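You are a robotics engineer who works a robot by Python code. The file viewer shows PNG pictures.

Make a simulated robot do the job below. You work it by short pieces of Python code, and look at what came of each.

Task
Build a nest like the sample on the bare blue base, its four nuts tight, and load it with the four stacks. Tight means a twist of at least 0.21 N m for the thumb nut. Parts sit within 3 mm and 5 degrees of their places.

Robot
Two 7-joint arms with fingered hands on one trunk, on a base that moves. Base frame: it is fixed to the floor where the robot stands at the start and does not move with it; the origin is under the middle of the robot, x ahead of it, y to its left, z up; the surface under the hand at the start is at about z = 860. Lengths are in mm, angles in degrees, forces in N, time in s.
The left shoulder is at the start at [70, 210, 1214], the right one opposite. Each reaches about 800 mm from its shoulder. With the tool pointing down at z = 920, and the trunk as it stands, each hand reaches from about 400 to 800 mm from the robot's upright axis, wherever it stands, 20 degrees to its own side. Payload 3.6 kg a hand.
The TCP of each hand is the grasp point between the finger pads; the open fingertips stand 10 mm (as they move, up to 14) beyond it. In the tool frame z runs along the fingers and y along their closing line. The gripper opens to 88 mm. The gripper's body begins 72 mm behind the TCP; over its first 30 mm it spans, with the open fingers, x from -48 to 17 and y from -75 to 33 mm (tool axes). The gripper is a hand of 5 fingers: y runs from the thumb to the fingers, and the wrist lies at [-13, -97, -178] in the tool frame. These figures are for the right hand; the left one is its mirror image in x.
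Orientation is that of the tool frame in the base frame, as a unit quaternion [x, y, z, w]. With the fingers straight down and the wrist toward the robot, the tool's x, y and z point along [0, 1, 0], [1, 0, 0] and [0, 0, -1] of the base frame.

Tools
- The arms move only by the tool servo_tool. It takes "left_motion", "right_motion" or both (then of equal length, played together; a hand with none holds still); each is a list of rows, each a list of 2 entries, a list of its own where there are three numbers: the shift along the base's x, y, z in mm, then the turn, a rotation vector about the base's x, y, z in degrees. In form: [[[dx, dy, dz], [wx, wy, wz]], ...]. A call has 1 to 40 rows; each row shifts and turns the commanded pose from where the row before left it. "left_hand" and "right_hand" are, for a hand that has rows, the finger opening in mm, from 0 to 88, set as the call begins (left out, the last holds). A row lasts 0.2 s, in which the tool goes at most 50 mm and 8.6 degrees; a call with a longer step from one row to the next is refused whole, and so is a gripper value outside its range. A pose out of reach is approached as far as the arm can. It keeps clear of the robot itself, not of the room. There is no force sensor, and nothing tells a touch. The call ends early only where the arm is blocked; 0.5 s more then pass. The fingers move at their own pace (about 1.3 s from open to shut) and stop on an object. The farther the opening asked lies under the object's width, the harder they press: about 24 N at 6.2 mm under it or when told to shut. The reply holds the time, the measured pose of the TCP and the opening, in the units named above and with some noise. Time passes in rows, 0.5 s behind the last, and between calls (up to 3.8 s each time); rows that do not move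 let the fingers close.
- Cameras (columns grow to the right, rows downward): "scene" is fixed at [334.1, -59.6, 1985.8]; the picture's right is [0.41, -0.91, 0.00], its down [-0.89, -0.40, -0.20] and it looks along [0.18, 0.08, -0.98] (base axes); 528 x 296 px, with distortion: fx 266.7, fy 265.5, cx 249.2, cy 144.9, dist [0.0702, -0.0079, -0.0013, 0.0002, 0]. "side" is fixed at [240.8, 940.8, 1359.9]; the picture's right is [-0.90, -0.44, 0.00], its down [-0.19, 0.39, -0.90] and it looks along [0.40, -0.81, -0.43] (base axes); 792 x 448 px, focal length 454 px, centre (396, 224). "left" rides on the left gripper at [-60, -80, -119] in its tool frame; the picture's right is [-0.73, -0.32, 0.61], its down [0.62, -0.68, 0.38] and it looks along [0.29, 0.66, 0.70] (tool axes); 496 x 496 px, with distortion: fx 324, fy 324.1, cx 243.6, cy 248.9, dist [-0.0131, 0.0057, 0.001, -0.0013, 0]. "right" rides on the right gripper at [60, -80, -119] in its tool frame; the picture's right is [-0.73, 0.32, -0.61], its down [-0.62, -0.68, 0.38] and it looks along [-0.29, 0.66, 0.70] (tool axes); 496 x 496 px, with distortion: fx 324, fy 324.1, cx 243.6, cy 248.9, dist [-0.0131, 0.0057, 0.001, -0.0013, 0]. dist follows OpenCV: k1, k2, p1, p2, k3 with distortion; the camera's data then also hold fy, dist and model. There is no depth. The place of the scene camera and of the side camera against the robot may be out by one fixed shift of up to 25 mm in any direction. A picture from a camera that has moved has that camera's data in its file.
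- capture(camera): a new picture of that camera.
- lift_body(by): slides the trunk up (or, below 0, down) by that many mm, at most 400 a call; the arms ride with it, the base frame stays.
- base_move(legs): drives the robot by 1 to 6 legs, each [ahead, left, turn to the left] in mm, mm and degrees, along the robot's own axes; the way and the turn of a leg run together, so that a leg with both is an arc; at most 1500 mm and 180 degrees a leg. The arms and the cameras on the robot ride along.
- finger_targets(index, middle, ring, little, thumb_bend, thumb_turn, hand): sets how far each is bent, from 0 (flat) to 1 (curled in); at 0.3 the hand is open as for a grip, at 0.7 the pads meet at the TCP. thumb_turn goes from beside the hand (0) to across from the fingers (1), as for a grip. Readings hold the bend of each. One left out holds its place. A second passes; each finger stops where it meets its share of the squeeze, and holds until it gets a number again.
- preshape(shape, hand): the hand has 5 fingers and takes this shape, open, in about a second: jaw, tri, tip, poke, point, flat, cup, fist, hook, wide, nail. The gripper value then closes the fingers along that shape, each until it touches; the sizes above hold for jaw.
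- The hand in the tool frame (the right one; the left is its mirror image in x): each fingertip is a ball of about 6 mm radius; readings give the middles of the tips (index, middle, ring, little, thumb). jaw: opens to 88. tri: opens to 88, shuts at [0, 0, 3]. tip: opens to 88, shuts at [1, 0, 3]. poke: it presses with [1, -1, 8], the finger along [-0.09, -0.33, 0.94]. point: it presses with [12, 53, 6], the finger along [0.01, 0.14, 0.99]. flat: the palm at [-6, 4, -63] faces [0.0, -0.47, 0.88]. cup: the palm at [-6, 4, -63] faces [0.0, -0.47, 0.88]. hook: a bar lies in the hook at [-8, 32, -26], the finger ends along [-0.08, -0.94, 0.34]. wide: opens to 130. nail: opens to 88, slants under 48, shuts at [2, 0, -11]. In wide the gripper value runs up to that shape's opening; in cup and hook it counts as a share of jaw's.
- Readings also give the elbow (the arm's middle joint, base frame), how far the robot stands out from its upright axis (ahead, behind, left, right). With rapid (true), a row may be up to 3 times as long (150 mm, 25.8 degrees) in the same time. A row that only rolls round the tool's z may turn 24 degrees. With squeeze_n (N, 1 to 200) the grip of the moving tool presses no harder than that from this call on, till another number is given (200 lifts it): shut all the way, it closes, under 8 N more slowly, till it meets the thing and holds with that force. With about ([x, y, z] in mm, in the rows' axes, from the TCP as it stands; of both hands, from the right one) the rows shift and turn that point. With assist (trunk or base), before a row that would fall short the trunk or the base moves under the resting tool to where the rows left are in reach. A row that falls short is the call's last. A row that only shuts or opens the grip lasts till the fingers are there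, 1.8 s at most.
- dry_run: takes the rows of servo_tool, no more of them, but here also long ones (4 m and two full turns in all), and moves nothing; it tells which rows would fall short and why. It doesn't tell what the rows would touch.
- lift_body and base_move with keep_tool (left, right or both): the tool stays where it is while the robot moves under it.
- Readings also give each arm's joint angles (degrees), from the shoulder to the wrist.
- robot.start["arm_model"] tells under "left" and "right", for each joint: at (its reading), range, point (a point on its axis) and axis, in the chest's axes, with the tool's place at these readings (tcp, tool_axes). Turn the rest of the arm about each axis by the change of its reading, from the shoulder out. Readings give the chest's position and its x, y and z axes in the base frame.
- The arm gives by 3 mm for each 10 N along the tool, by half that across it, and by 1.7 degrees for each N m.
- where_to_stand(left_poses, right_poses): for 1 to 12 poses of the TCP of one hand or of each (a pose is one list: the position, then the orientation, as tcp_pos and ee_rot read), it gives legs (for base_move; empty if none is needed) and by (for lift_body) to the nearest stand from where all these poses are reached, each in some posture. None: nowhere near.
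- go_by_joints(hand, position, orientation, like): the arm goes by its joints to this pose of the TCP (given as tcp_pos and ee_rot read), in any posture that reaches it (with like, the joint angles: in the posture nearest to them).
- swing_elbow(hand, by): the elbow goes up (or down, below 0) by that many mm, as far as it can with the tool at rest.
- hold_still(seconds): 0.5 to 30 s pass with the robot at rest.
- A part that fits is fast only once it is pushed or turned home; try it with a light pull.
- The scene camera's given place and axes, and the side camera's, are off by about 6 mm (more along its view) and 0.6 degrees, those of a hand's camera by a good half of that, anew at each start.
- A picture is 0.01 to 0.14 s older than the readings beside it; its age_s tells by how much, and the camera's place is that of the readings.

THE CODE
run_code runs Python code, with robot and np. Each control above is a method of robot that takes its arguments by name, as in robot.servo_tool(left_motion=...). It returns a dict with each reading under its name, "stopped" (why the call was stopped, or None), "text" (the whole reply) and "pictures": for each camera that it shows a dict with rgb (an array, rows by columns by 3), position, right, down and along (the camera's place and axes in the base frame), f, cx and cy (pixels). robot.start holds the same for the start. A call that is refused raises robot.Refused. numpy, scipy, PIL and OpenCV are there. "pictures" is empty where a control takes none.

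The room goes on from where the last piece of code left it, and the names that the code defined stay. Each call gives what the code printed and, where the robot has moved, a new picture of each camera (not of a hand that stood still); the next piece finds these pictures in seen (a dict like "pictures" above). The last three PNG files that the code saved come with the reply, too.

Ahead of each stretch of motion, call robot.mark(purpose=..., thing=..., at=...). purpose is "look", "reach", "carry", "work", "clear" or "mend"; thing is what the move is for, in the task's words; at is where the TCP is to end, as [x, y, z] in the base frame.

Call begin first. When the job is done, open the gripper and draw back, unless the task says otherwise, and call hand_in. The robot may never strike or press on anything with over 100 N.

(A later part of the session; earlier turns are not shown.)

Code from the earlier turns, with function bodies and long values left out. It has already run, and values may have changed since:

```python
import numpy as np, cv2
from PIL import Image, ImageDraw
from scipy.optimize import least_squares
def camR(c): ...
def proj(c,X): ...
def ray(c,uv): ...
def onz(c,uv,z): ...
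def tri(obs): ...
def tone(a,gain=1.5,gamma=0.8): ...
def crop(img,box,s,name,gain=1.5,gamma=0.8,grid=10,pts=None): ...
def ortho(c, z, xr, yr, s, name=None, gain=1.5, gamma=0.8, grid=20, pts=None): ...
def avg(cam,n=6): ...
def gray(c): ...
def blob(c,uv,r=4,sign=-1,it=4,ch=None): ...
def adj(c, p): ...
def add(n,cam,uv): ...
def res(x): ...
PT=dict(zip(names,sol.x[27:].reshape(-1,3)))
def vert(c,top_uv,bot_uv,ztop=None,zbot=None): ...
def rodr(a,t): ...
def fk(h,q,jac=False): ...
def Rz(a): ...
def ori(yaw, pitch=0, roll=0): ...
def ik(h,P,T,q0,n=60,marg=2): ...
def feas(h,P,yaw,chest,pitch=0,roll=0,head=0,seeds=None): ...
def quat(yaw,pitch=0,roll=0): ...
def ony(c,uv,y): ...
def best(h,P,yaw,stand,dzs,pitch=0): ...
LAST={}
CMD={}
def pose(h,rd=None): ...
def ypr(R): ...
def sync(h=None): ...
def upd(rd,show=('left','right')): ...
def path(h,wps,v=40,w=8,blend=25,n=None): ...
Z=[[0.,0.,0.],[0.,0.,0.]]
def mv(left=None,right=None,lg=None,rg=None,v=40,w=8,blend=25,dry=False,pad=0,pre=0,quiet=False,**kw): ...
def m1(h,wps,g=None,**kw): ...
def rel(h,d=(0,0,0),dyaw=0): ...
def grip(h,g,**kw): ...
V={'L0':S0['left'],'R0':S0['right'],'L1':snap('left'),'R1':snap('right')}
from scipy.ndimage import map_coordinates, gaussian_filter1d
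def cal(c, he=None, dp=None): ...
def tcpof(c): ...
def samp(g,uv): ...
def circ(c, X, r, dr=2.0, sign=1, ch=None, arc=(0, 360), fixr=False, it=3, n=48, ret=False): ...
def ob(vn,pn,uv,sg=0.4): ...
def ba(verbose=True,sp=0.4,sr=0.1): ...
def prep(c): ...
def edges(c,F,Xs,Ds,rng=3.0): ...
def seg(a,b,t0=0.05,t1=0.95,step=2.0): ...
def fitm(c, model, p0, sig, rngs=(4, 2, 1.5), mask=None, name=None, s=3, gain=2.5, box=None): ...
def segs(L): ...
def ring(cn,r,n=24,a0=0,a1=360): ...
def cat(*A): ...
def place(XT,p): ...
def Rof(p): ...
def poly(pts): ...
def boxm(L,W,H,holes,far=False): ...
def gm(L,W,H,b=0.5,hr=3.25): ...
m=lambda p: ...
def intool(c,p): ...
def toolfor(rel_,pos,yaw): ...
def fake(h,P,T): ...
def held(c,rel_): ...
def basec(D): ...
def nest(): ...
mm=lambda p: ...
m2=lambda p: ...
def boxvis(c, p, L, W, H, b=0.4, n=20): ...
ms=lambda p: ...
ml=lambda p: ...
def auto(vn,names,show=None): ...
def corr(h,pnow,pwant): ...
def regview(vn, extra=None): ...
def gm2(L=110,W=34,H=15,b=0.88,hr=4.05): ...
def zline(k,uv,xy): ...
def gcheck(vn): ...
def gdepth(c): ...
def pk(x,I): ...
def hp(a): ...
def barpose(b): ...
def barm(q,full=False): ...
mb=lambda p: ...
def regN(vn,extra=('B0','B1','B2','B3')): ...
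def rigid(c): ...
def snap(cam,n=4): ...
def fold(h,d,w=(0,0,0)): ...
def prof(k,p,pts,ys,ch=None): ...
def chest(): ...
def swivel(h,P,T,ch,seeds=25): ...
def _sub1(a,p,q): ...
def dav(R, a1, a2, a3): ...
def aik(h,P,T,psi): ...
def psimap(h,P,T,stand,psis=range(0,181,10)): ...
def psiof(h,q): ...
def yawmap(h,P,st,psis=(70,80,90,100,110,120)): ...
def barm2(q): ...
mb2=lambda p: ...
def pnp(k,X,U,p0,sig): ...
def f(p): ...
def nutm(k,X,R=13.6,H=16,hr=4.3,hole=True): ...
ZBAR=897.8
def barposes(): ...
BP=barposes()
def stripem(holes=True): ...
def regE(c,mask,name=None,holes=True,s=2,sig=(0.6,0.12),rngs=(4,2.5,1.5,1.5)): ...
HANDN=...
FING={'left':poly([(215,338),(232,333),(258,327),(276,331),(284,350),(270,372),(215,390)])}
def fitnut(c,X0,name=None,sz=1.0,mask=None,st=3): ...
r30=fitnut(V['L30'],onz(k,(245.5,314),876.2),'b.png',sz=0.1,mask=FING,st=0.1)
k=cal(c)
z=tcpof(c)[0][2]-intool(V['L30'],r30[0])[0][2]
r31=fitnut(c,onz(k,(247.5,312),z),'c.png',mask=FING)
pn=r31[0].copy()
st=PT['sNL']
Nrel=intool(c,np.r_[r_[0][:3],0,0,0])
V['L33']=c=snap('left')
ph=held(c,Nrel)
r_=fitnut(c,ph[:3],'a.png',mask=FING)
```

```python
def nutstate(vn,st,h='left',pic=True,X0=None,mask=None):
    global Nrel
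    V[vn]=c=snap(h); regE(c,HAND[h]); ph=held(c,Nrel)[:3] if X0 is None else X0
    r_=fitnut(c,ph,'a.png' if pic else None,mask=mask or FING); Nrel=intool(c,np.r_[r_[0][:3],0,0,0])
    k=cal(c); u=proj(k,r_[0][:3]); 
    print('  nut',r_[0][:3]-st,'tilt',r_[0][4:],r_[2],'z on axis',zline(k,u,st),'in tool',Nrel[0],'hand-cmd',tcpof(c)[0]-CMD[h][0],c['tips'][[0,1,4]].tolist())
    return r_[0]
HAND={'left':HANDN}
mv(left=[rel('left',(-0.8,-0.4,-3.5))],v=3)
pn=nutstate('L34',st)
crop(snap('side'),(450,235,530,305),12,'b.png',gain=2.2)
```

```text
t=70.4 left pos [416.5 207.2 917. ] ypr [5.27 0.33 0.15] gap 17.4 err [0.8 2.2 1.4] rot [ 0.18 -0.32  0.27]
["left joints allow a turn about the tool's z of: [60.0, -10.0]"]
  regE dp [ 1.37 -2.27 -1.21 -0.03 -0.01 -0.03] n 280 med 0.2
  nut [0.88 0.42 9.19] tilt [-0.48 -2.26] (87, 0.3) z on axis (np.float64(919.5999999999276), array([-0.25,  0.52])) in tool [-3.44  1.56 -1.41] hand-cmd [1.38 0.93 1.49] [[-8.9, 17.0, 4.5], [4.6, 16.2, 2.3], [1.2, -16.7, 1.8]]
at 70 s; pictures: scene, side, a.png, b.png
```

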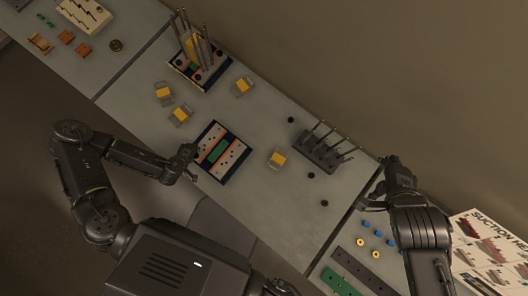

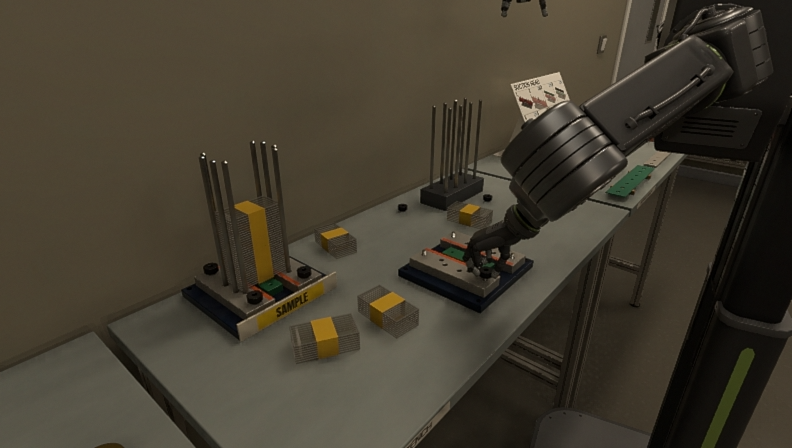

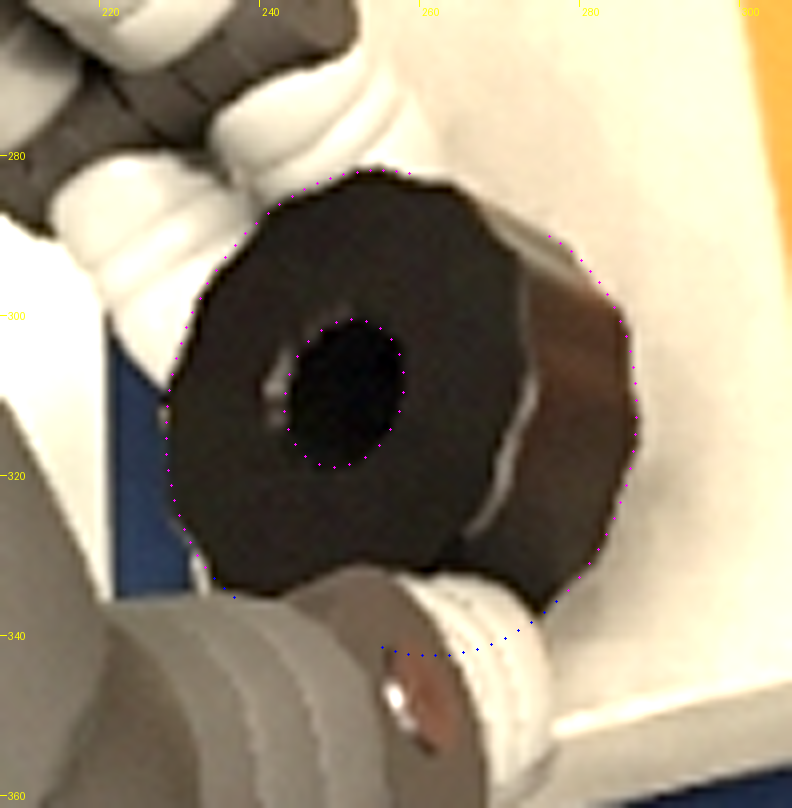

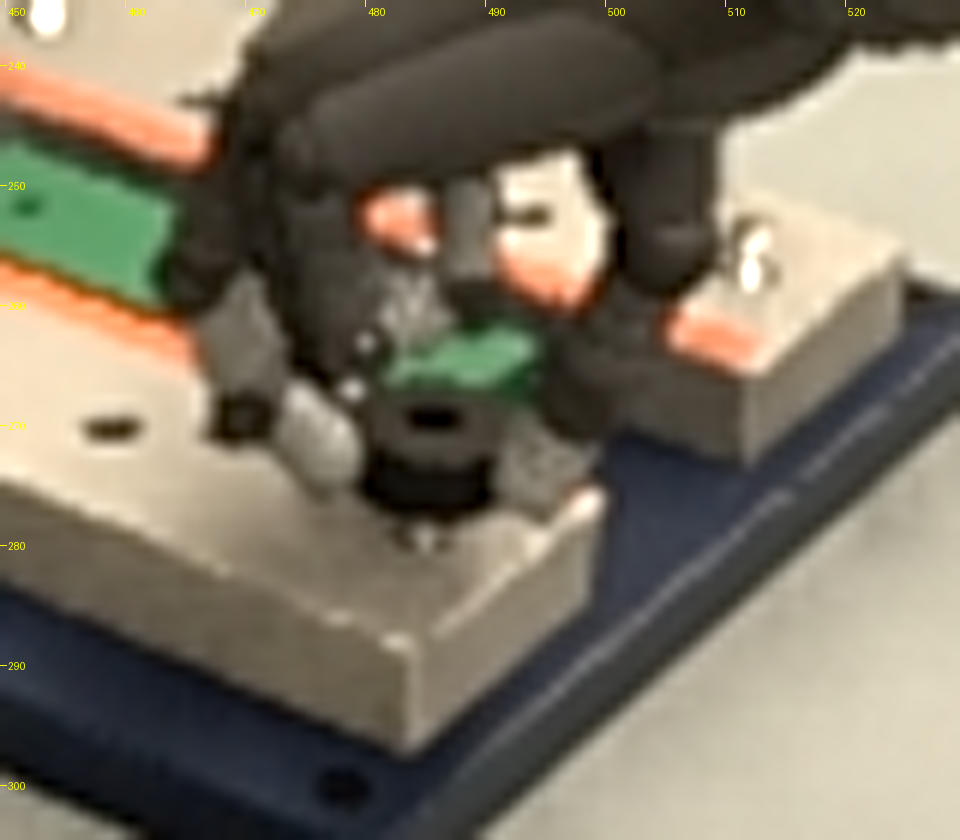

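```python
def turnrows(h,deg,step=20,dz=0.0,xy=None):
    n=int(np.ceil(abs(deg)/step)); P,T=CMD[h]; d=np.zeros(3) if xy is None else np.r_[np.array(xy)[:2]-P[:2],0]
    rows=[[[float(d[0]/n),float(d[1]/n),dz/n],[0.,0.,deg/n]] for i in range(n)]
    return rows,(P+d+[0,0,dz],Rz(deg)@T)
for kw in [dict(dz=0),dict(dz=-1,xy=st)]:
  for deg in (-180,-200):
    rows,E=turnrows('left',deg,**kw)
    try: print(deg,kw,robot.dry_run(left_motion=rows)['text'].split('\n')[0])
    except Exception as e: print(e)
print(CMD['left'][0],ypr(CMD['left'][1]),st)
```

```text
-180 {'dz': 0} every row is in reach
-200 {'dz': 0} every row is in reach
-180 {'dz': -1, 'xy': array([418.06, 202.17, 909.28])} every row is in reach
-200 {'dz': -1, 'xy': array([418.06, 202.17, 909.28])} every row is in reach
[415.71 204.96 915.57] [ 5. -0.  0.] [418.06 202.17 909.28]
at 70 s; pictures: scene, side
```

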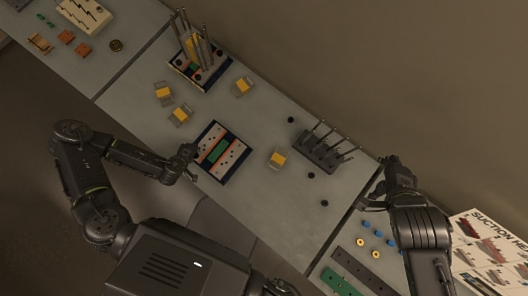

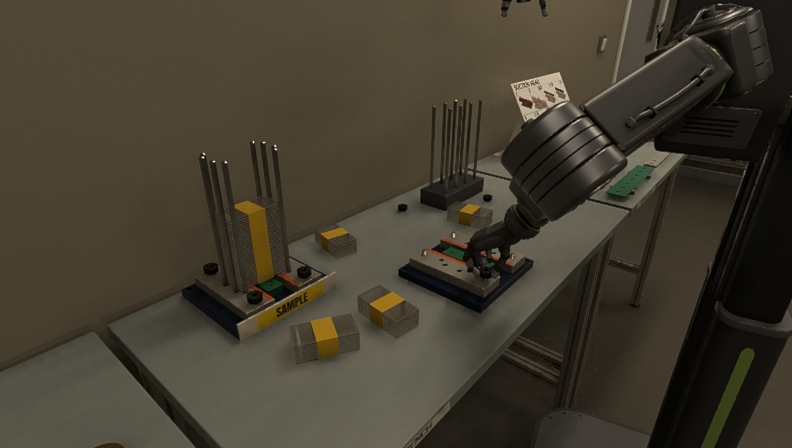

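```python
def turn(h,st,deg,step=10,dz=0.0,off=(0,0),g=None,pre=0,dry=False,z=None,**kw):
    P,T=CMD[h]; n=int(np.ceil(abs(deg)/step)); o=np.array([off[0],off[1],0.]); e0=P-(st-T@o); e0[2]=0
    if z is not None: dz=z-P[2]
    wt=np.ones(n+1); wt[0]=0.5; wt[-1]=0.5; u=np.cumsum(wt)/wt.sum()
    rows=[Z]*pre; Pp=P; up=0
    for i,t in enumerate(u):
        Ti=Rz(deg*t)@T; Pi=st-Ti@o+e0*max(0,1-(i+1)/3); Pi[2]=P[2]+dz*t
        rows.append([[float(x) for x in Pi-Pp],[0.,0.,float(deg*(t-up))]]); Pp=Pi; up=t
    if dry: r=robot.dry_run(**{h+'_motion':rows}); print(r['text'].split('\n')[0]); return
    a={h+'_motion':rows}
    if g is not None: a[h+'_hand']=float(g)
    rd=robot.servo_tool(**a,**kw); CMD[h]=(Pp,Ti); upd(rd,[h]); print('  ',[l for l in rd['text'].split('\n') if not l.startswith(('time','left_','right_','trunk','robot x','stands','chest'))],rd[h+'_joint angles']); return rd
robot.mark(purpose='work',thing='screw the thumb nut down on the near left stud',at=[418,202,912])
try: turn('left',st,-185,step=10,dz=-1.0,off=(-1.2,0.7))
except robot.Refused as e: print('refused',e)
```

```text
t=75.0 left pos [418.5 201.8 915. ] ypr [-179.84   -0.16    0.16] gap 16.9 err [-0.3  0.8  0.4] rot [-0.16 -0.16  0.16]
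   ["left joints allow a turn about the tool's z of: [100.0, -100.0]"] [83.2, 40.8, -122.6, 100.2, 110.6, -75.0, -129.6]
at 75 s; pictures: scene, left, side
```

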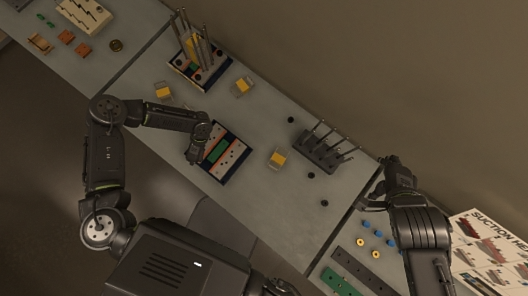

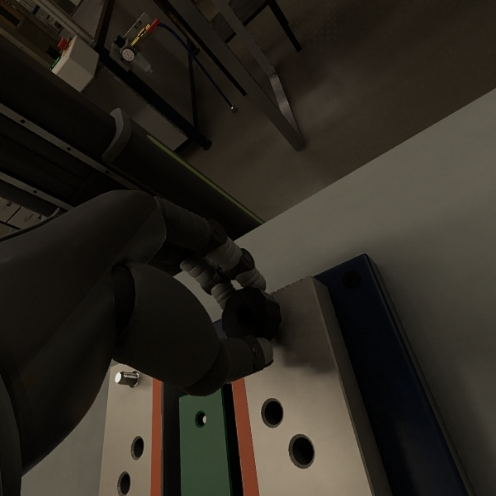

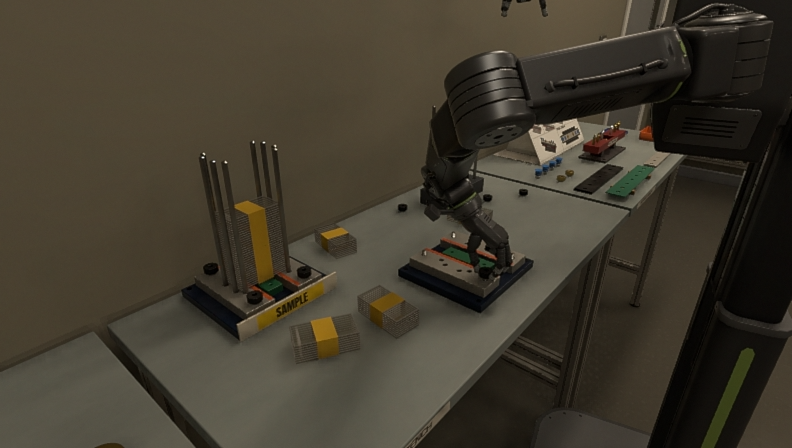

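```python
pn=nutstate('L35',st)
sv=snap('side'); crop(sv,(450,235,530,305),12,'b.png',gain=2.2,pts=[proj(cal(sv),np.r_[st[:2],z]) for z in (897.8,913.8,919)])
crop(V['L35'],(170,220,330,400),5,'c.png',gain=5)
```

```text
regE dp [ 0.85  0.2  -0.38 -0.08  0.01  0.15] n 93 med 0.4
  nut [-0.46  3.86  7.37] tilt [ 0.81 11.6 ] (50, 0.86) z on axis (np.float64(914.1999999999325), array([-2.56,  6.67])) in tool [-4.81  0.04 -2.38] hand-cmd [-1.08  0.24 -0.28] [[-8.7, 14.6, 2.6], [7.2, 15.1, 3.0], [3.8, -15.7, 1.9]]
at 75 s; pictures: a.png, b.png, c.png
```

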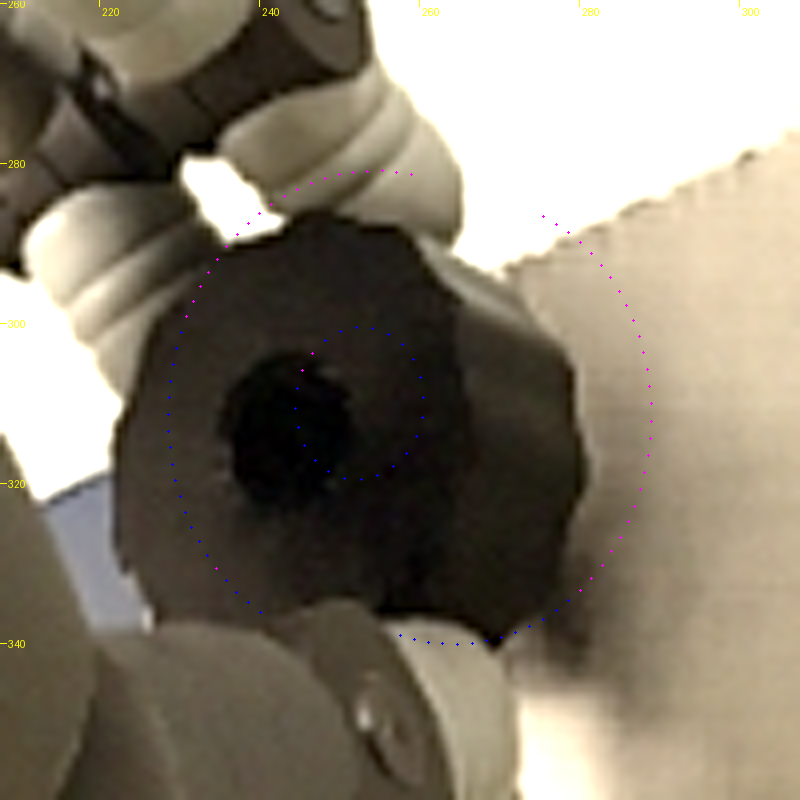

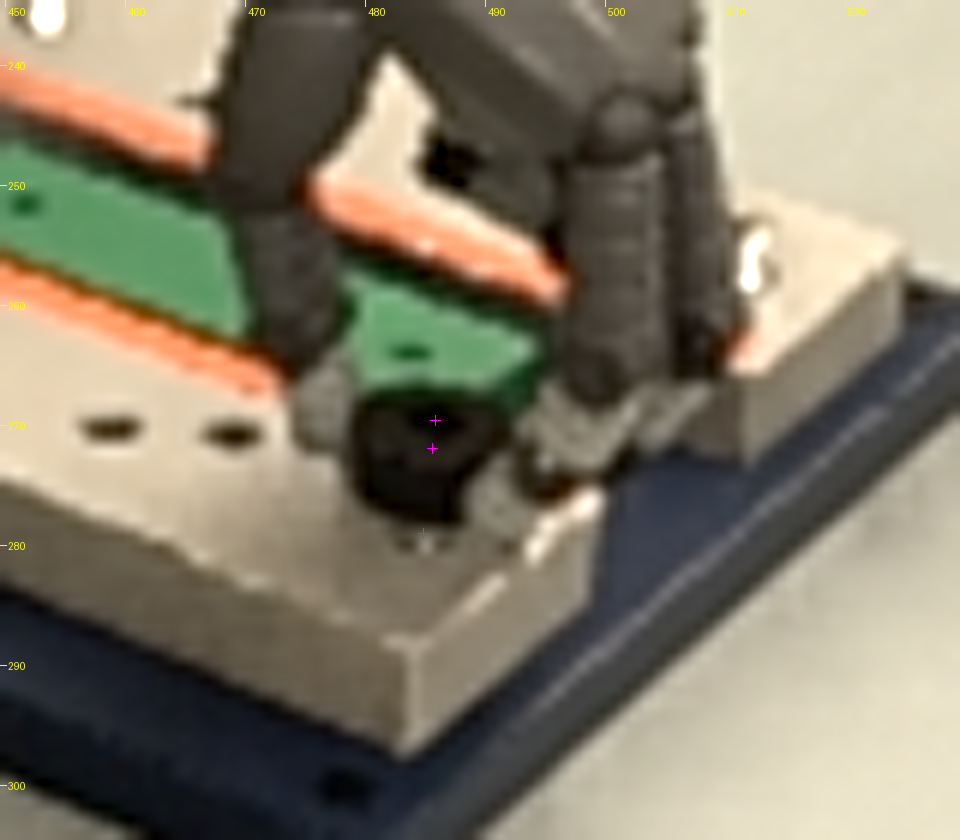

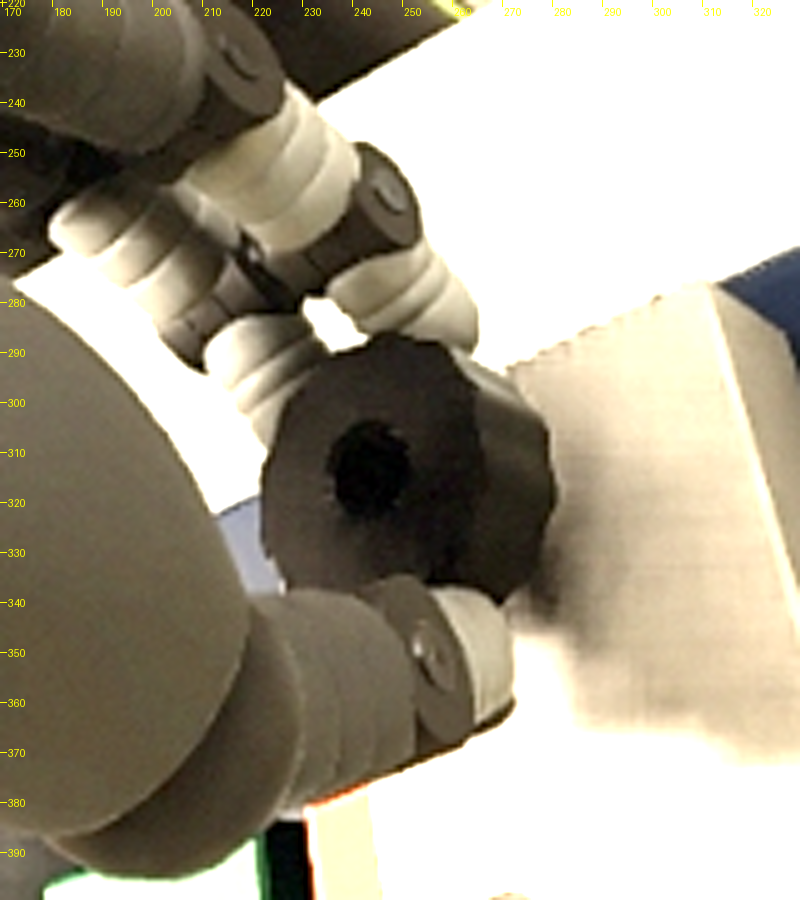

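```python
def nutz(c,st,z0,name=None,mask=None):
    k=cal(c); F=prep(c); best=None
    for z in np.arange(z0-4,z0+4.1,1.0):
        X0=np.r_[st[:2],z]; NM=nutm(k,X0,13.65,11.8,4.4)
        try: r_=fitm(k,lambda p:place(NM,p),[*X0,0,0,0],[.3,.3,1,.01,.3,.3],rngs=(2.5,2),mask=mask)
        except Exception: continue
        sc_=r_[2][0]/(0.3+r_[2][1])
        if best is None or sc_>best[0]: best=(sc_,r_,NM)
    NM=best[2]; r_=fitm(k,lambda p:place(NM,p),best[1][0],[.15,.15,1,.01,.3,.3],rngs=(2,2),mask=mask,name=name,s=7,gain=4.5)
    z,e=zline(k,proj(k,r_[0][:3]),st); print('  nut top z %.2f'%z,e,r_[2],'in tool',intool(c,np.r_[st[:2],z,0,0,0])[0]); return z
print(nutz(V['L35'],st,918,mask=FING),nutz(V['L34'],st,918,mask=FING))
turn('left',st,195,step=20,g=42,pre=3,z=916.5)
V['L36']=c=snap('left'); regE(c,HANDN); print(tcpof(c)[0]-CMD['left'][0])
z=nutz(c,st,918,'a.png')
sv=snap('side'); crop(sv,(450,235,530,305),12,'b.png',gain=2.2,pts=[proj(cal(sv),np.r_[st[:2],z]) for z in (897.8,913.8,919)])
```

```text
nut top z 919.35 [-0.04  0.01] (79, 0.37) in tool [-0.95 -0.4  -5.06]
  nut top z 919.65 [-0.27  0.67] (87, 0.29) in tool [-3.79  0.66 -2.59]
919.3499999999278 919.6499999999276
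t=79.4 left pos [418.1 203.7 915.5] ypr [11.61 -0.02 -0.16] gap 42.7 err [ 0.   1.5 -1. ] rot [-0.16 -0.02 -3.39]
   ['left hand out of reach, approached as far as the arm can: row 14 (row 14: joint 6 at its end (1 is at the shoulder); short by 0.0 mm and 3.0 degrees)', "left joints allow a turn about the tool's z of: [70.0, 0.0]"] [29.2, 61.7, -79.8, 135.6, 1.2, -80.5, 94.3]
  regE dp [ 0.88 -0.94 -0.14 -0.07 -0.06 -0.05] n 270 med 0.19
[-0.46 -0.01 -0.97]
  nut top z 918.95 [-0.4   0.98] (104, 0.34) in tool [-0.09  0.45 -3.42]
at 79 s; pictures: scene, left, side, a.png, b.png
```

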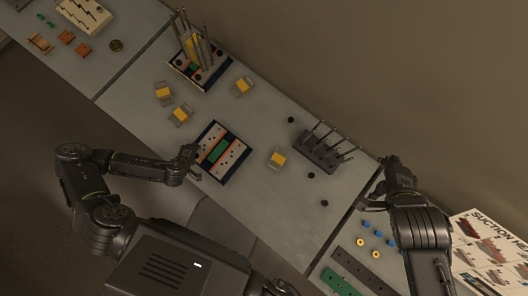

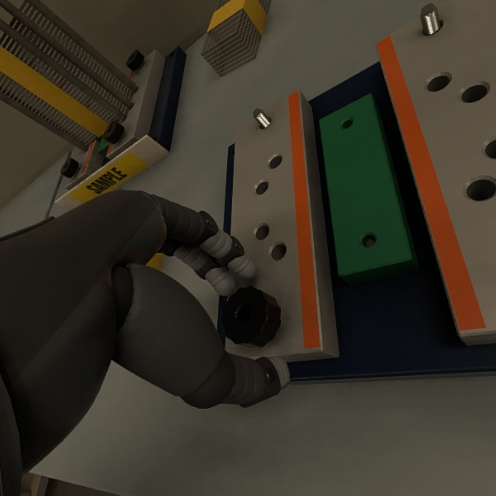

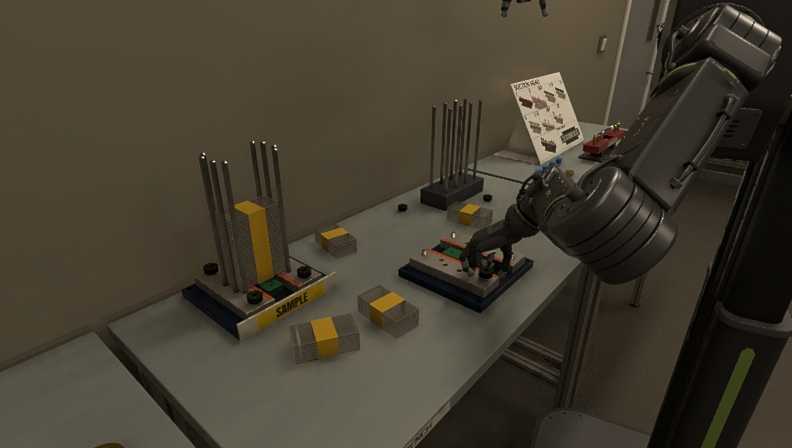

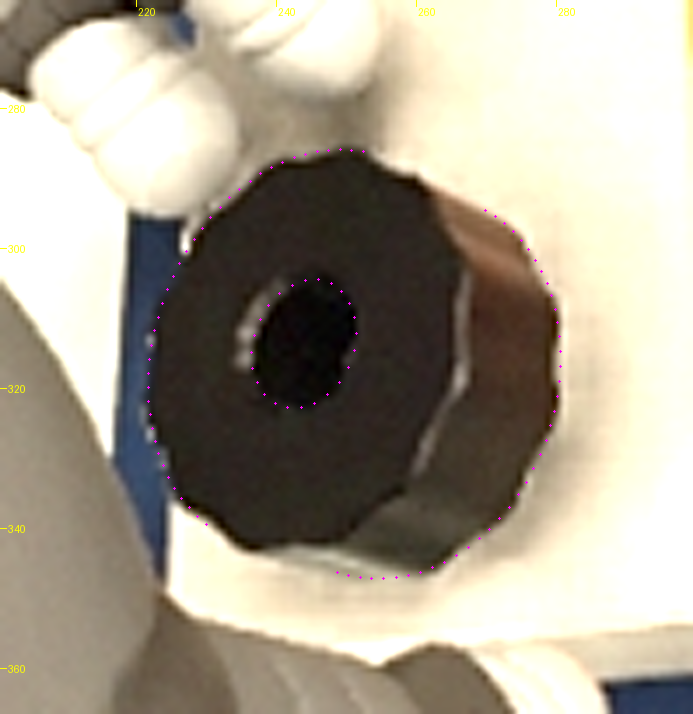

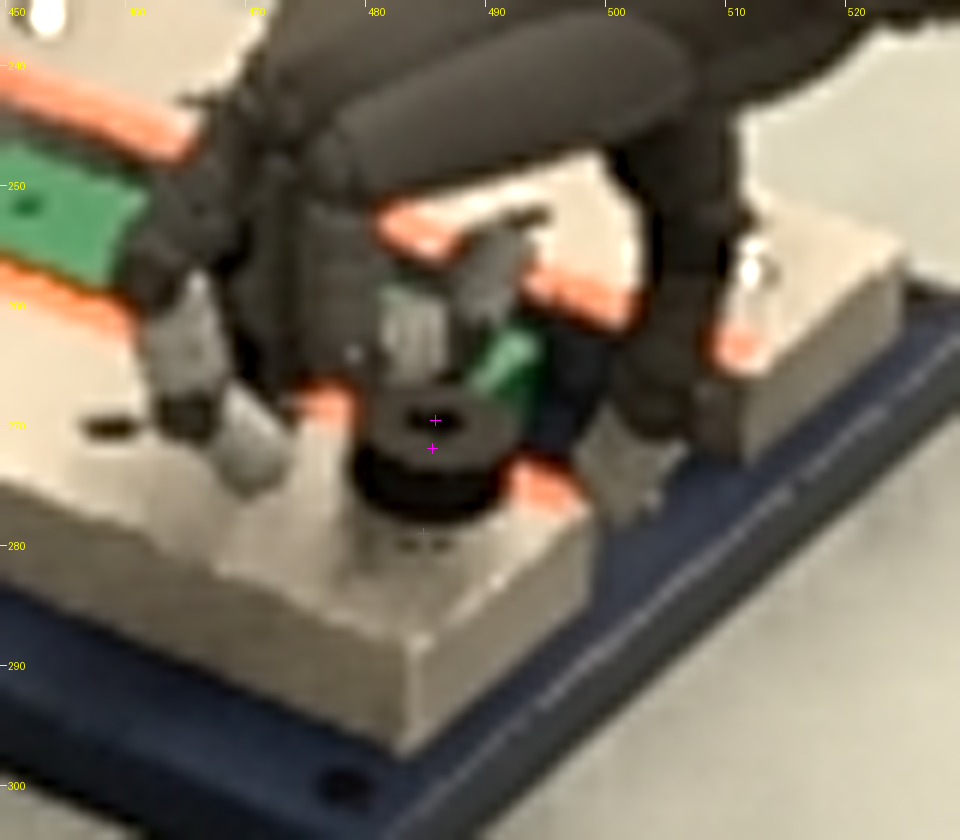

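```python
CMD['left']=(CMD['left'][0],ori(11.6))
turn('left',st,-200,step=20,g=20,pre=2,dz=-0.7)
print(LAST['rd']['left_fingertips'])
c=snap('left'); crop(c,(170,220,330,400),4,'b.png',gain=5)
y=ypr(pose('left')[1])[0]%360-360; print('yaw',y,ypr(CMD['left'][1])[0]%360-360)
```

```text
t=83.5 left pos [418.6 204.  915.6] ypr [172.05  -0.09   0.08] gap 21.6 err [ 0.5  1.8 -0.2] rot [-0.09 -0.07  0.45]
   ["left joints allow a turn about the tool's z of: [90.0, -110.0]"] [86.7, 37.5, -127.4, 101.1, 110.6, -75.0, -134.7]
[[-6.5, 16.1, 3.0], [7.3, 17.1, 2.6], [20.9, -4.7, -55.1], [30.5, -5.3, -59.6], [-1.1, -17.8, 2.2]]
yaw -187.95178871073858 -188.39999999999998
at 83 s; pictures: scene, left, side, b.png
```

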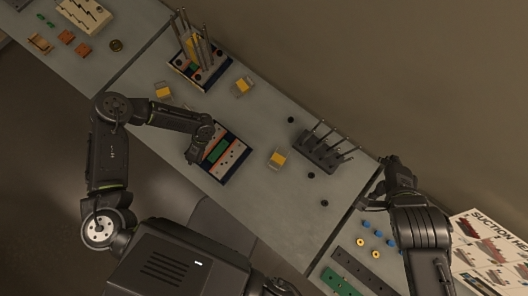

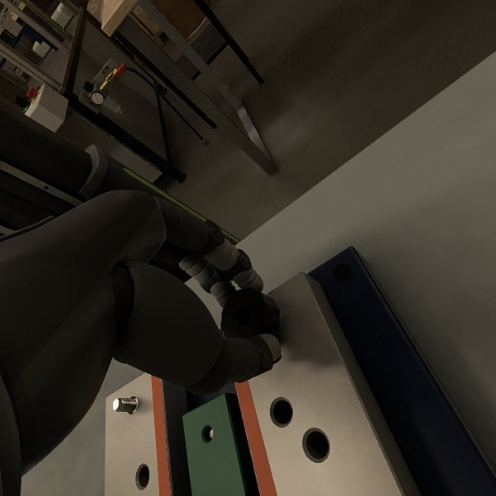

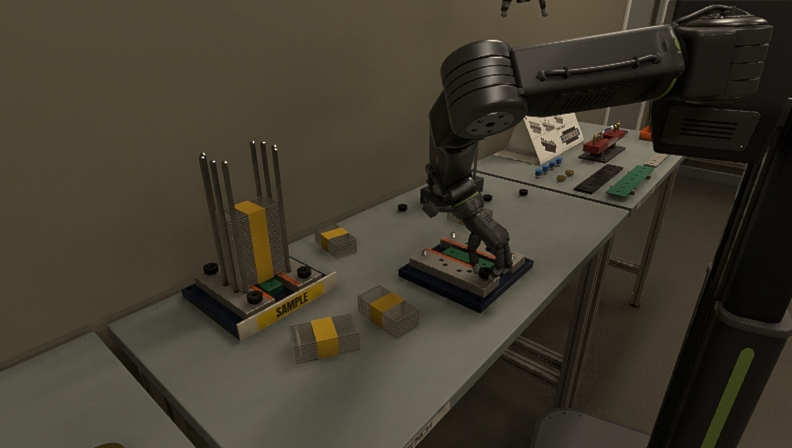

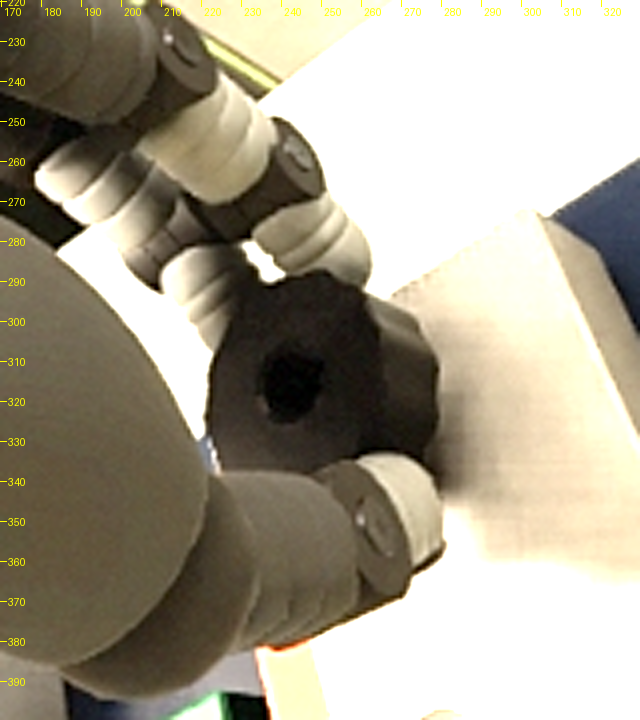

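```python
def yawof(h):
    y=ypr(CMD[h][1])[0]
    if h=='left' and y>100: y-=360
    if h=='right' and y<-100: y+=360
    return y
def back(h,st,y1,zn,name=None):
    turn(h,st,y1-yawof(h),step=22,g=40,pre=2,z=zn-2.8)
    c=snap(h); regE(c,HAND[h]); z=nutz(c,st,zn,name); V['last']=c; return z
def stroke(h,st,y0,g=20,step=20,**kw):
    return turn(h,st,y0-yawof(h),step=step,g=g,pre=2,dz=-0.6,**kw)
z=back('left',st,8,918.2)
for i in range(3):
    stroke('left',st,-190); z=back('left',st,8,z-0.7,'a.png')
sv=snap('side'); crop(sv,(450,235,530,305),12,'b.png',gain=2.2,pts=[proj(cal(sv),np.r_[st[:2],z]) for z in (897.8,913.8,919)])
```

```text
t=87.6 left pos [418.7 203.3 916.3] ypr [ 8.11 -0.17 -0.15] gap 40.3 err [0.6 1.1 0.9] rot [-0.17  0.15  0.11]
   ["left joints allow a turn about the tool's z of: [60.0, 0.0]"] [28.8, 63.1, -79.1, 135.9, 1.5, -77.2, 91.1]
  regE dp [ 1.11 -0.94 -0.62 -0.09 -0.01 -0.17] n 278 med 0.2
  nut top z 918.30 [-0.28  0.66] (104, 0.35) in tool [-0.04  0.46 -2.84]
t=91.4 left pos [419.3 204.  914. ] ypr [169.86  -0.09   0.07] gap 21.7 err [ 1.2  1.8 -0.8] rot [-0.09 -0.07 -0.14]
   ["left joints allow a turn about the tool's z of: [90.0, -110.0]"] [85.5, 37.0, -126.8, 100.5, 109.2, -75.6, -135.7]
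t=95.6 left pos [417.8 203.6 912.7] ypr [ 8.35 -0.17 -0.15] gap 39.6 err [-0.3  1.4 -2.1] rot [-0.17  0.15  0.35]
   ["left joints allow a turn about the tool's z of: [60.0, 0.0]"] [28.5, 63.0, -79.2, 135.7, 1.1, -77.3, 91.6]
  regE dp [ 0.92 -0.68 -0.8  -0.    0.    0.  ] n 276 med 0.11
  nut top z 917.65 [-0.25  0.71] (104, 0.4) in tool [-0.61  1.06 -4.22]
t=99.6 left pos [420.3 204.7 914.1] ypr [170.18   0.13   0.34] gap 23.2 err [ 2.2  2.5 -0.1] rot [-0.31  0.19  0.18]
   ["left joints allow a turn about the tool's z of: [90.0, -110.0]"] [85.7, 37.0, -127.1, 100.3, 109.8, -75.4, -136.0]
t=103.7 left pos [416.4 203.3 913.6] ypr [ 8.03 -0.18 -0.31] gap 39.2 err [-1.7  1.1 -0.5] rot [-0.33  0.14  0.03]
   ["left joints allow a turn about the tool's z of: [60.0, 0.0]"] [27.9, 63.0, -78.7, 135.6, 1.0, -76.7, 91.2]
  regE dp [-0.45 -1.35 -0.1  -0.1  -0.02 -0.05] n 278 med 0.2
  nut top z 916.95 [-0.2   0.55] (104, 0.32) in tool [-0.25  1.28 -4.01]
t=107.7 left pos [418.9 203.9 913.3] ypr [170.02   0.38   0.28] gap 21.5 err [ 0.8  1.7 -0.2] rot [-0.21  0.42  0.02]
   ["left joints allow a turn about the tool's z of: [90.0, -110.0]"] [85.5, 36.7, -127.0, 100.1, 109.7, -75.7, -135.9]
t=112.0 left pos [417.5 204.3 911.3] ypr [ 7.87  0.06 -0.25] gap 39.9 err [-0.6  2.1 -2.1] rot [-0.24 -0.1  -0.13]
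   ["left joints allow a turn about the tool's z of: [60.0, 0.0]"] [27.8, 62.9, -78.9, 135.1, 0.4, -76.3, 91.3]
  regE dp [ 0.18 -1.2  -0.24 -0.14 -0.06 -0.04] n 276 med 0.2
  nut top z 916.40 [-0.29  0.78] (103, 0.39) in tool [-0.78  0.56 -5.31]
at 112 s; pictures: scene, left, side, a.png, b.png
```

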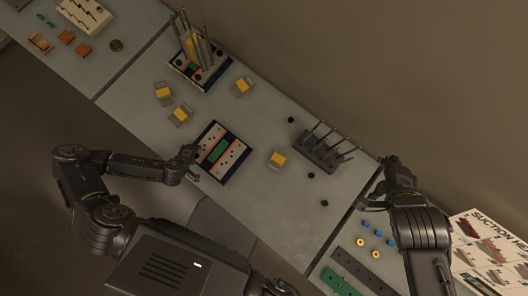

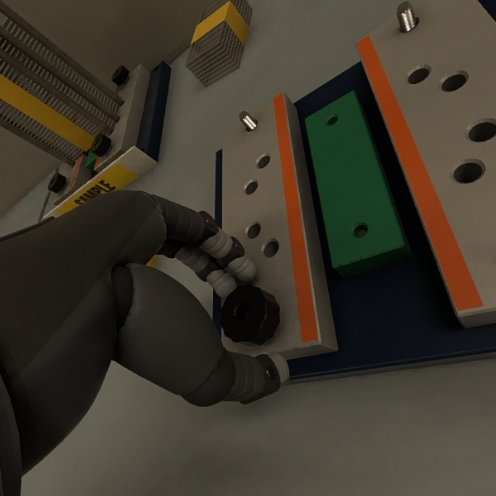

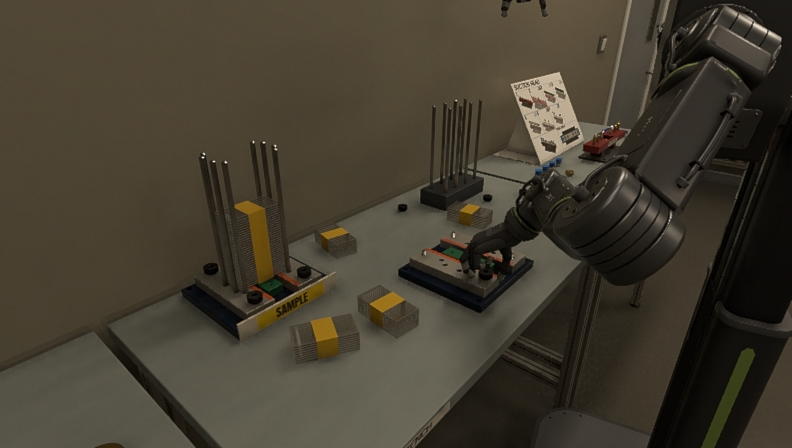

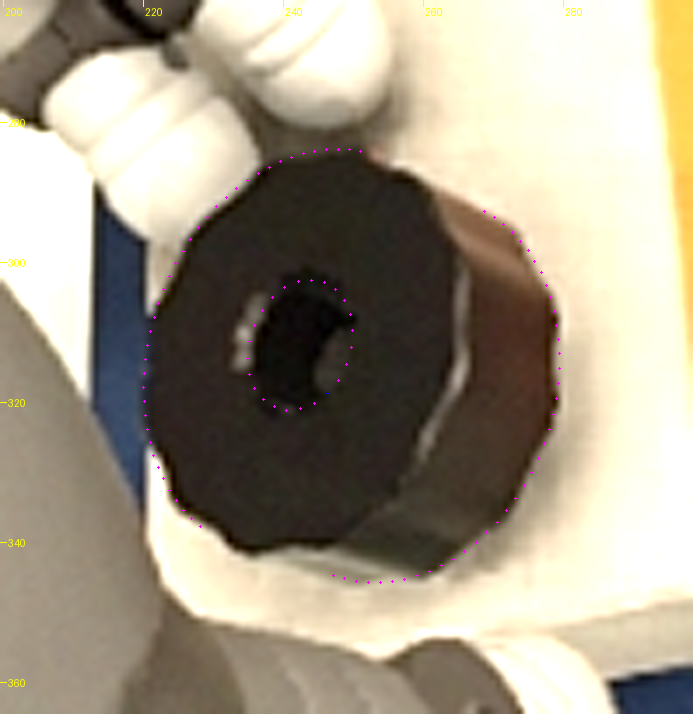

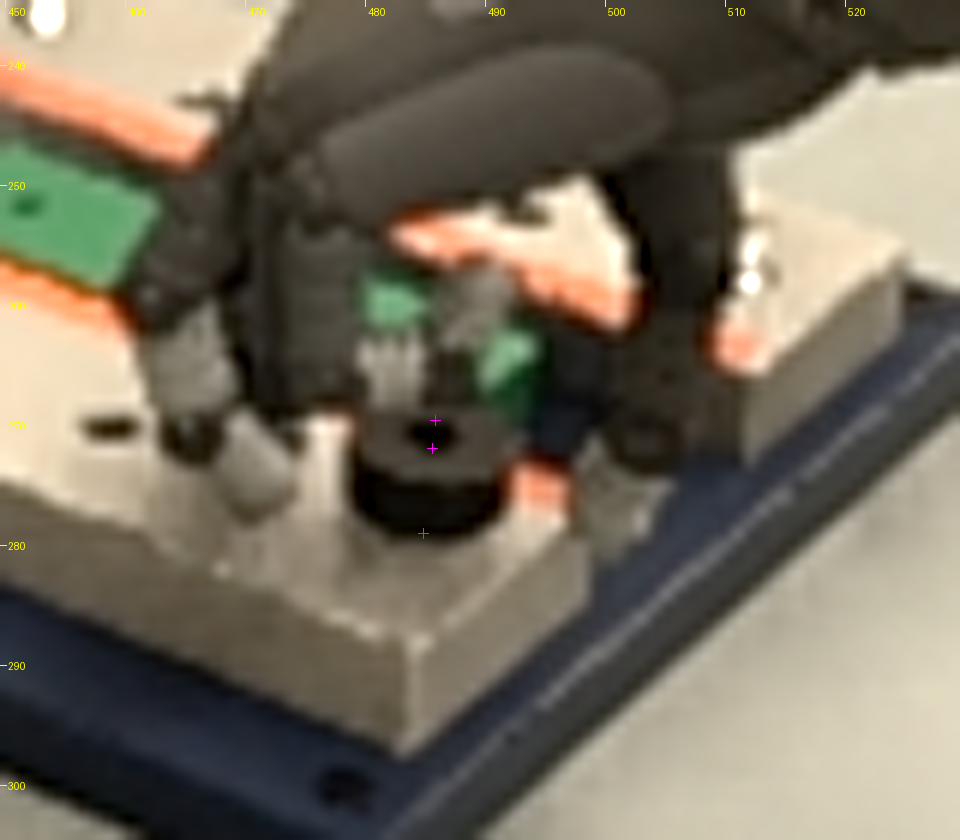

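```python
def phase(c,st,z,mask=None):
    k=cal(c); F=prep(c); X0=np.r_[st[:2],z]; d=k['position']-X0; a0=np.degrees(np.arctan2(d[1],d[0])); TH=[];RR=[];GI=[]
    for gi,(zz,th) in enumerate([(z-0.4,np.arange(a0+100,a0+260,2.)),(z-11.3,np.arange(a0-80,a0+80,2.))]):
        D=np.c_[np.cos(np.radians(th)),np.sin(np.radians(th)),0*th]; rr=np.arange(12,15.5,0.05); uv=proj(k,np.r_[st[:2],zz]+D[:,None]*rr[None,:,None])
        I=sum(map_coordinates(f,[uv[...,1],uv[...,0]],order=3,prefilter=False) for f in F); G=gaussian_filter1d(I,3,axis=1,order=1,mode='nearest'); j=G.argmax(1); ok=(j>2)&(j<len(rr)-3)&(G.max(1)>1)
        if mask is not None: q=uv[:,35].round().astype(int); ok&=~mask[q[:,1],q[:,0]]
        TH+=list(th[ok]); RR+=list(rr[j][ok]); GI+=[gi]*ok.sum()
    t=np.radians(TH); GI=np.array(GI); A=np.c_[np.cos(12*t),np.sin(12*t),np.array([f(t)*(GI==g_) for g_ in(0,1) for f in(np.cos,np.sin,lambda x:x*0+1)]).T]
    s=least_squares(lambda x:A@x-RR,np.linalg.lstsq(A,RR,rcond=None)[0],loss='cauchy',f_scale=0.1).x
    return round(float(np.degrees(np.arctan2(s[1],s[0]))/12%30),1),round(float(np.hypot(s[0],s[1])),2)
print(phase(V['last'],st,z))
for i in range(3):
    stroke('left',st,-190); z=back('left',st,8,z-0.65,'a.png'); print('  phase',phase(V['last'],st,z))
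```

```text
(25.2, 0.31)
t=115.8 left pos [419.  202.8 911. ] ypr [170.18   0.4    0.12] gap 21.4 err [ 0.9  0.6 -1.8] rot [-0.05  0.41  0.18]
   ["left joints allow a turn about the tool's z of: [90.0, -110.0]"] [85.0, 36.7, -126.7, 99.7, 109.5, -75.7, -135.9]
t=120.0 left pos [418.  205.4 911.8] ypr [ 8.19  0.08 -0.09] gap 39.1 err [-0.1  3.2 -1.1] rot [-0.08 -0.09  0.19]
   ["left joints allow a turn about the tool's z of: [60.0, 0.0]"] [27.9, 62.9, -78.9, 135.3, 0.6, -76.8, 91.4]
  regE dp [ 1.48 -0.75 -0.02 -0.05 -0.01 -0.07] n 276 med 0.2
  nut top z 915.60 [-0.29  0.73] (104, 0.39) in tool [-1.23  0.61 -4.  ]
  phase (6.5, 0.28)
t=123.8 left pos [418.  203.2 910.1] ypr [169.86  -0.09   0.07] gap 22.2 err [-0.1  1.  -2.2] rot [-0.09 -0.07 -0.14]
   ["left joints allow a turn about the tool's z of: [90.0, -110.0]"] [85.3, 36.7, -127.1, 100.2, 109.2, -75.2, -135.8]
t=128.0 left pos [417.5 204.2 911.2] ypr [ 8.11 -0.09 -0.08] gap 40.2 err [-0.6  2.  -0.9] rot [-0.09  0.08  0.11]
   ["left joints allow a turn about the tool's z of: [60.0, 0.0]"] [27.6, 62.9, -78.8, 134.9, 0.4, -76.3, 91.4]
  regE dp [ 0.48 -1.4  -1.01 -0.02 -0.07 -0.07] n 275 med 0.19
  nut top z 915.05 [-0.37  0.82] (104, 0.38) in tool [-1.22  0.42 -4.52]
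  phase (26.8, 0.29)
t=132.7 left pos [417.9 203.1 909. ] ypr [170.18   0.1   -0.24] gap 21.0 err [-0.2  0.9 -2.5] rot [0.25 0.06 0.18]
   ["left joints allow a turn about the tool's z of: [90.0, -110.0]"] [85.5, 36.6, -127.4, 100.1, 109.4, -75.2, -135.7]
t=136.9 left pos [418.2 204.7 909.2] ypr [8.03 0.09 0.08] gap 39.4 err [ 0.1  2.5 -2.4] rot [ 0.09 -0.08  0.03]
   ["left joints allow a turn about the tool's z of: [60.0, 0.0]"] [28.0, 62.8, -79.4, 134.6, 0.1, -76.2, 91.5]
  regE dp [ 0.48 -1.04  0.3  -0.08  0.05 -0.14] n 275 med 0.2
  nut top z 914.60 [-0.26  0.58] (104, 0.36) in tool [-1.64 -0.18 -5.5 ]
  phase (24.6, 0.3)
at 137 s; pictures: scene, side, a.png
```

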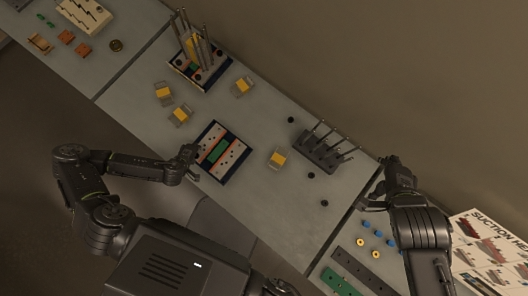

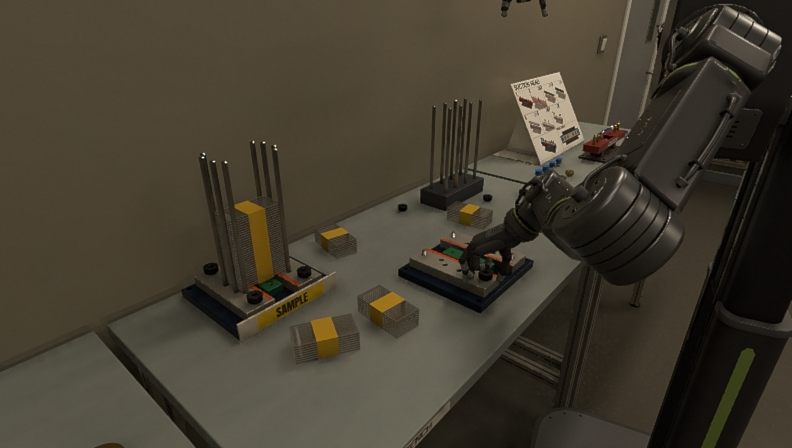

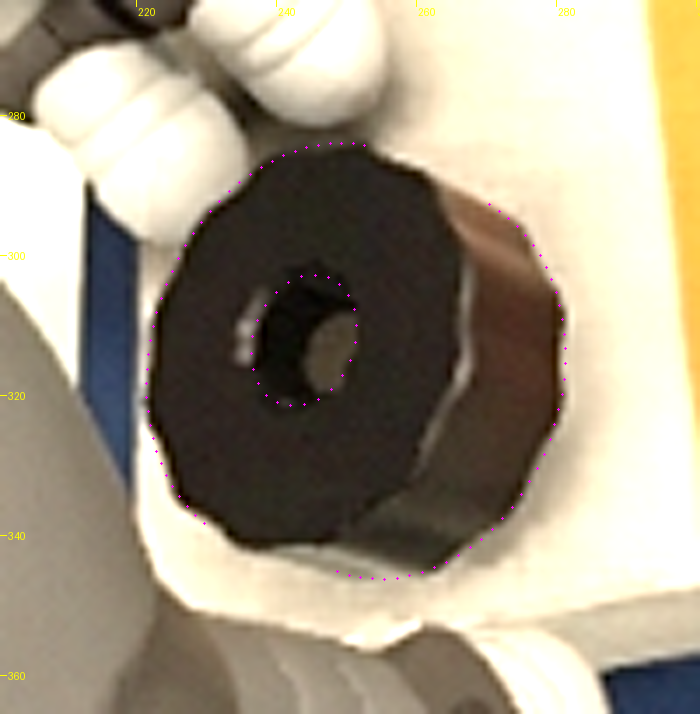

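```python
def probe(h,st,z,name=None):
    c=snap(h); regE(c,HAND[h]); P,T=tcpof(c); ph_=phase(c,st,z,FING[h]); y=ypr(T)[0]; yc=ypr(CMD[h][1])[0]
    print('  PROBE yaw %.2f lag cam %.2f read %.2f'%(y,y-yc,ypr(c['tcp_read'][1])[0]-yc),'phase',ph_,'rel',round((ph_[0]-y)%30,1),c['tips'][[0,1,4]].tolist())
    if name: crop(c,(190,240,310,370),5,name,gain=5)
    return c
rd=robot.servo_tool(left_motion=[[[0,0,1.5],[0,0,0]]],left_hand=0); fold('left',(0,0,1.5)); upd(rd,['left'])
turn('left',st,-50,step=15,pre=3); c1=probe('left',st,914.4,'a.png')
turn('left',st,-50,step=15); c2=probe('left',st,914.3,'b.png')
turn('left',st,-50,step=15); c3=probe('left',st,914.2,'c.png')
```

```text
t=137.7 left pos [418.5 203.9 910.5] ypr [ 8.19  0.08 -0.09] gap 23.1 err [ 0.4  1.7 -2.6] rot [-0.08 -0.09  0.19]
t=139.9 left pos [419.8 208.4 910.6] ypr [-41.59   0.41   0.07] gap 17.6 err [ 1.7  6.2 -2.5] rot [-0.22 -0.35  0.41]
   ["left joints allow a turn about the tool's z of: [10.0, -50.0]"] [40.5, 74.5, -87.6, 128.3, 23.5, -32.0, 39.1]
  regE dp [ 0.27 -0.38  0.62 -0.09 -0.05  0.04] n 160 med 0.2
  PROBE yaw -41.58 lag cam 0.42 read 0.41 phase (7.7, 0.27) rel 19.3 [[-7.3, 17.1, 3.4], [8.8, 13.6, 2.0], [-8.0, -15.6, 1.7]]
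t=141.8 left pos [422.8 197.1 912.6] ypr [-91.6    0.34   0.35] gap 3.1 err [ 4.7 -5.1 -0.5] rot [-0.35 -0.34  0.4 ]
   ["left joints allow a turn about the tool's z of: [190.0, -20.0]"] [66.6, 68.3, -106.7, 114.5, 102.4, -34.5, -64.8]
  regE dp [-0.14  0.37  0.07  0.07 -0.11 -0.05] n 54 med 0.12
  PROBE yaw -91.68 lag cam 0.32 read 0.40 phase (23.4, 0.28) rel 25.1 [[-12.4, 9.3, 3.1], [7.9, 7.6, 3.8], [11.1, 6.8, -4.5]]
t=143.4 left pos [415.  198.  912.1] ypr [-141.69    0.67    0.45] gap 0.0 err [-3.1 -4.2 -1. ] rot [-0.77  0.25  0.3 ]
   ["left joints allow a turn about the tool's z of: [140.0, -70.0]"] [68.2, 54.6, -104.2, 102.1, 110.7, -66.4, -106.4]
  regE dp [ 0.92 -0.6  -0.54  0.09  0.02  0.06] n 104 med 0.39
  PROBE yaw -141.68 lag cam 0.32 read 0.31 phase (22.7, 0.22) rel 14.4 [[-7.8, 8.1, 4.3], [6.5, 10.2, 5.5], [8.5, 10.3, -6.8]]
at 143 s; pictures: scene, left, side, a.png, b.png, c.png
```

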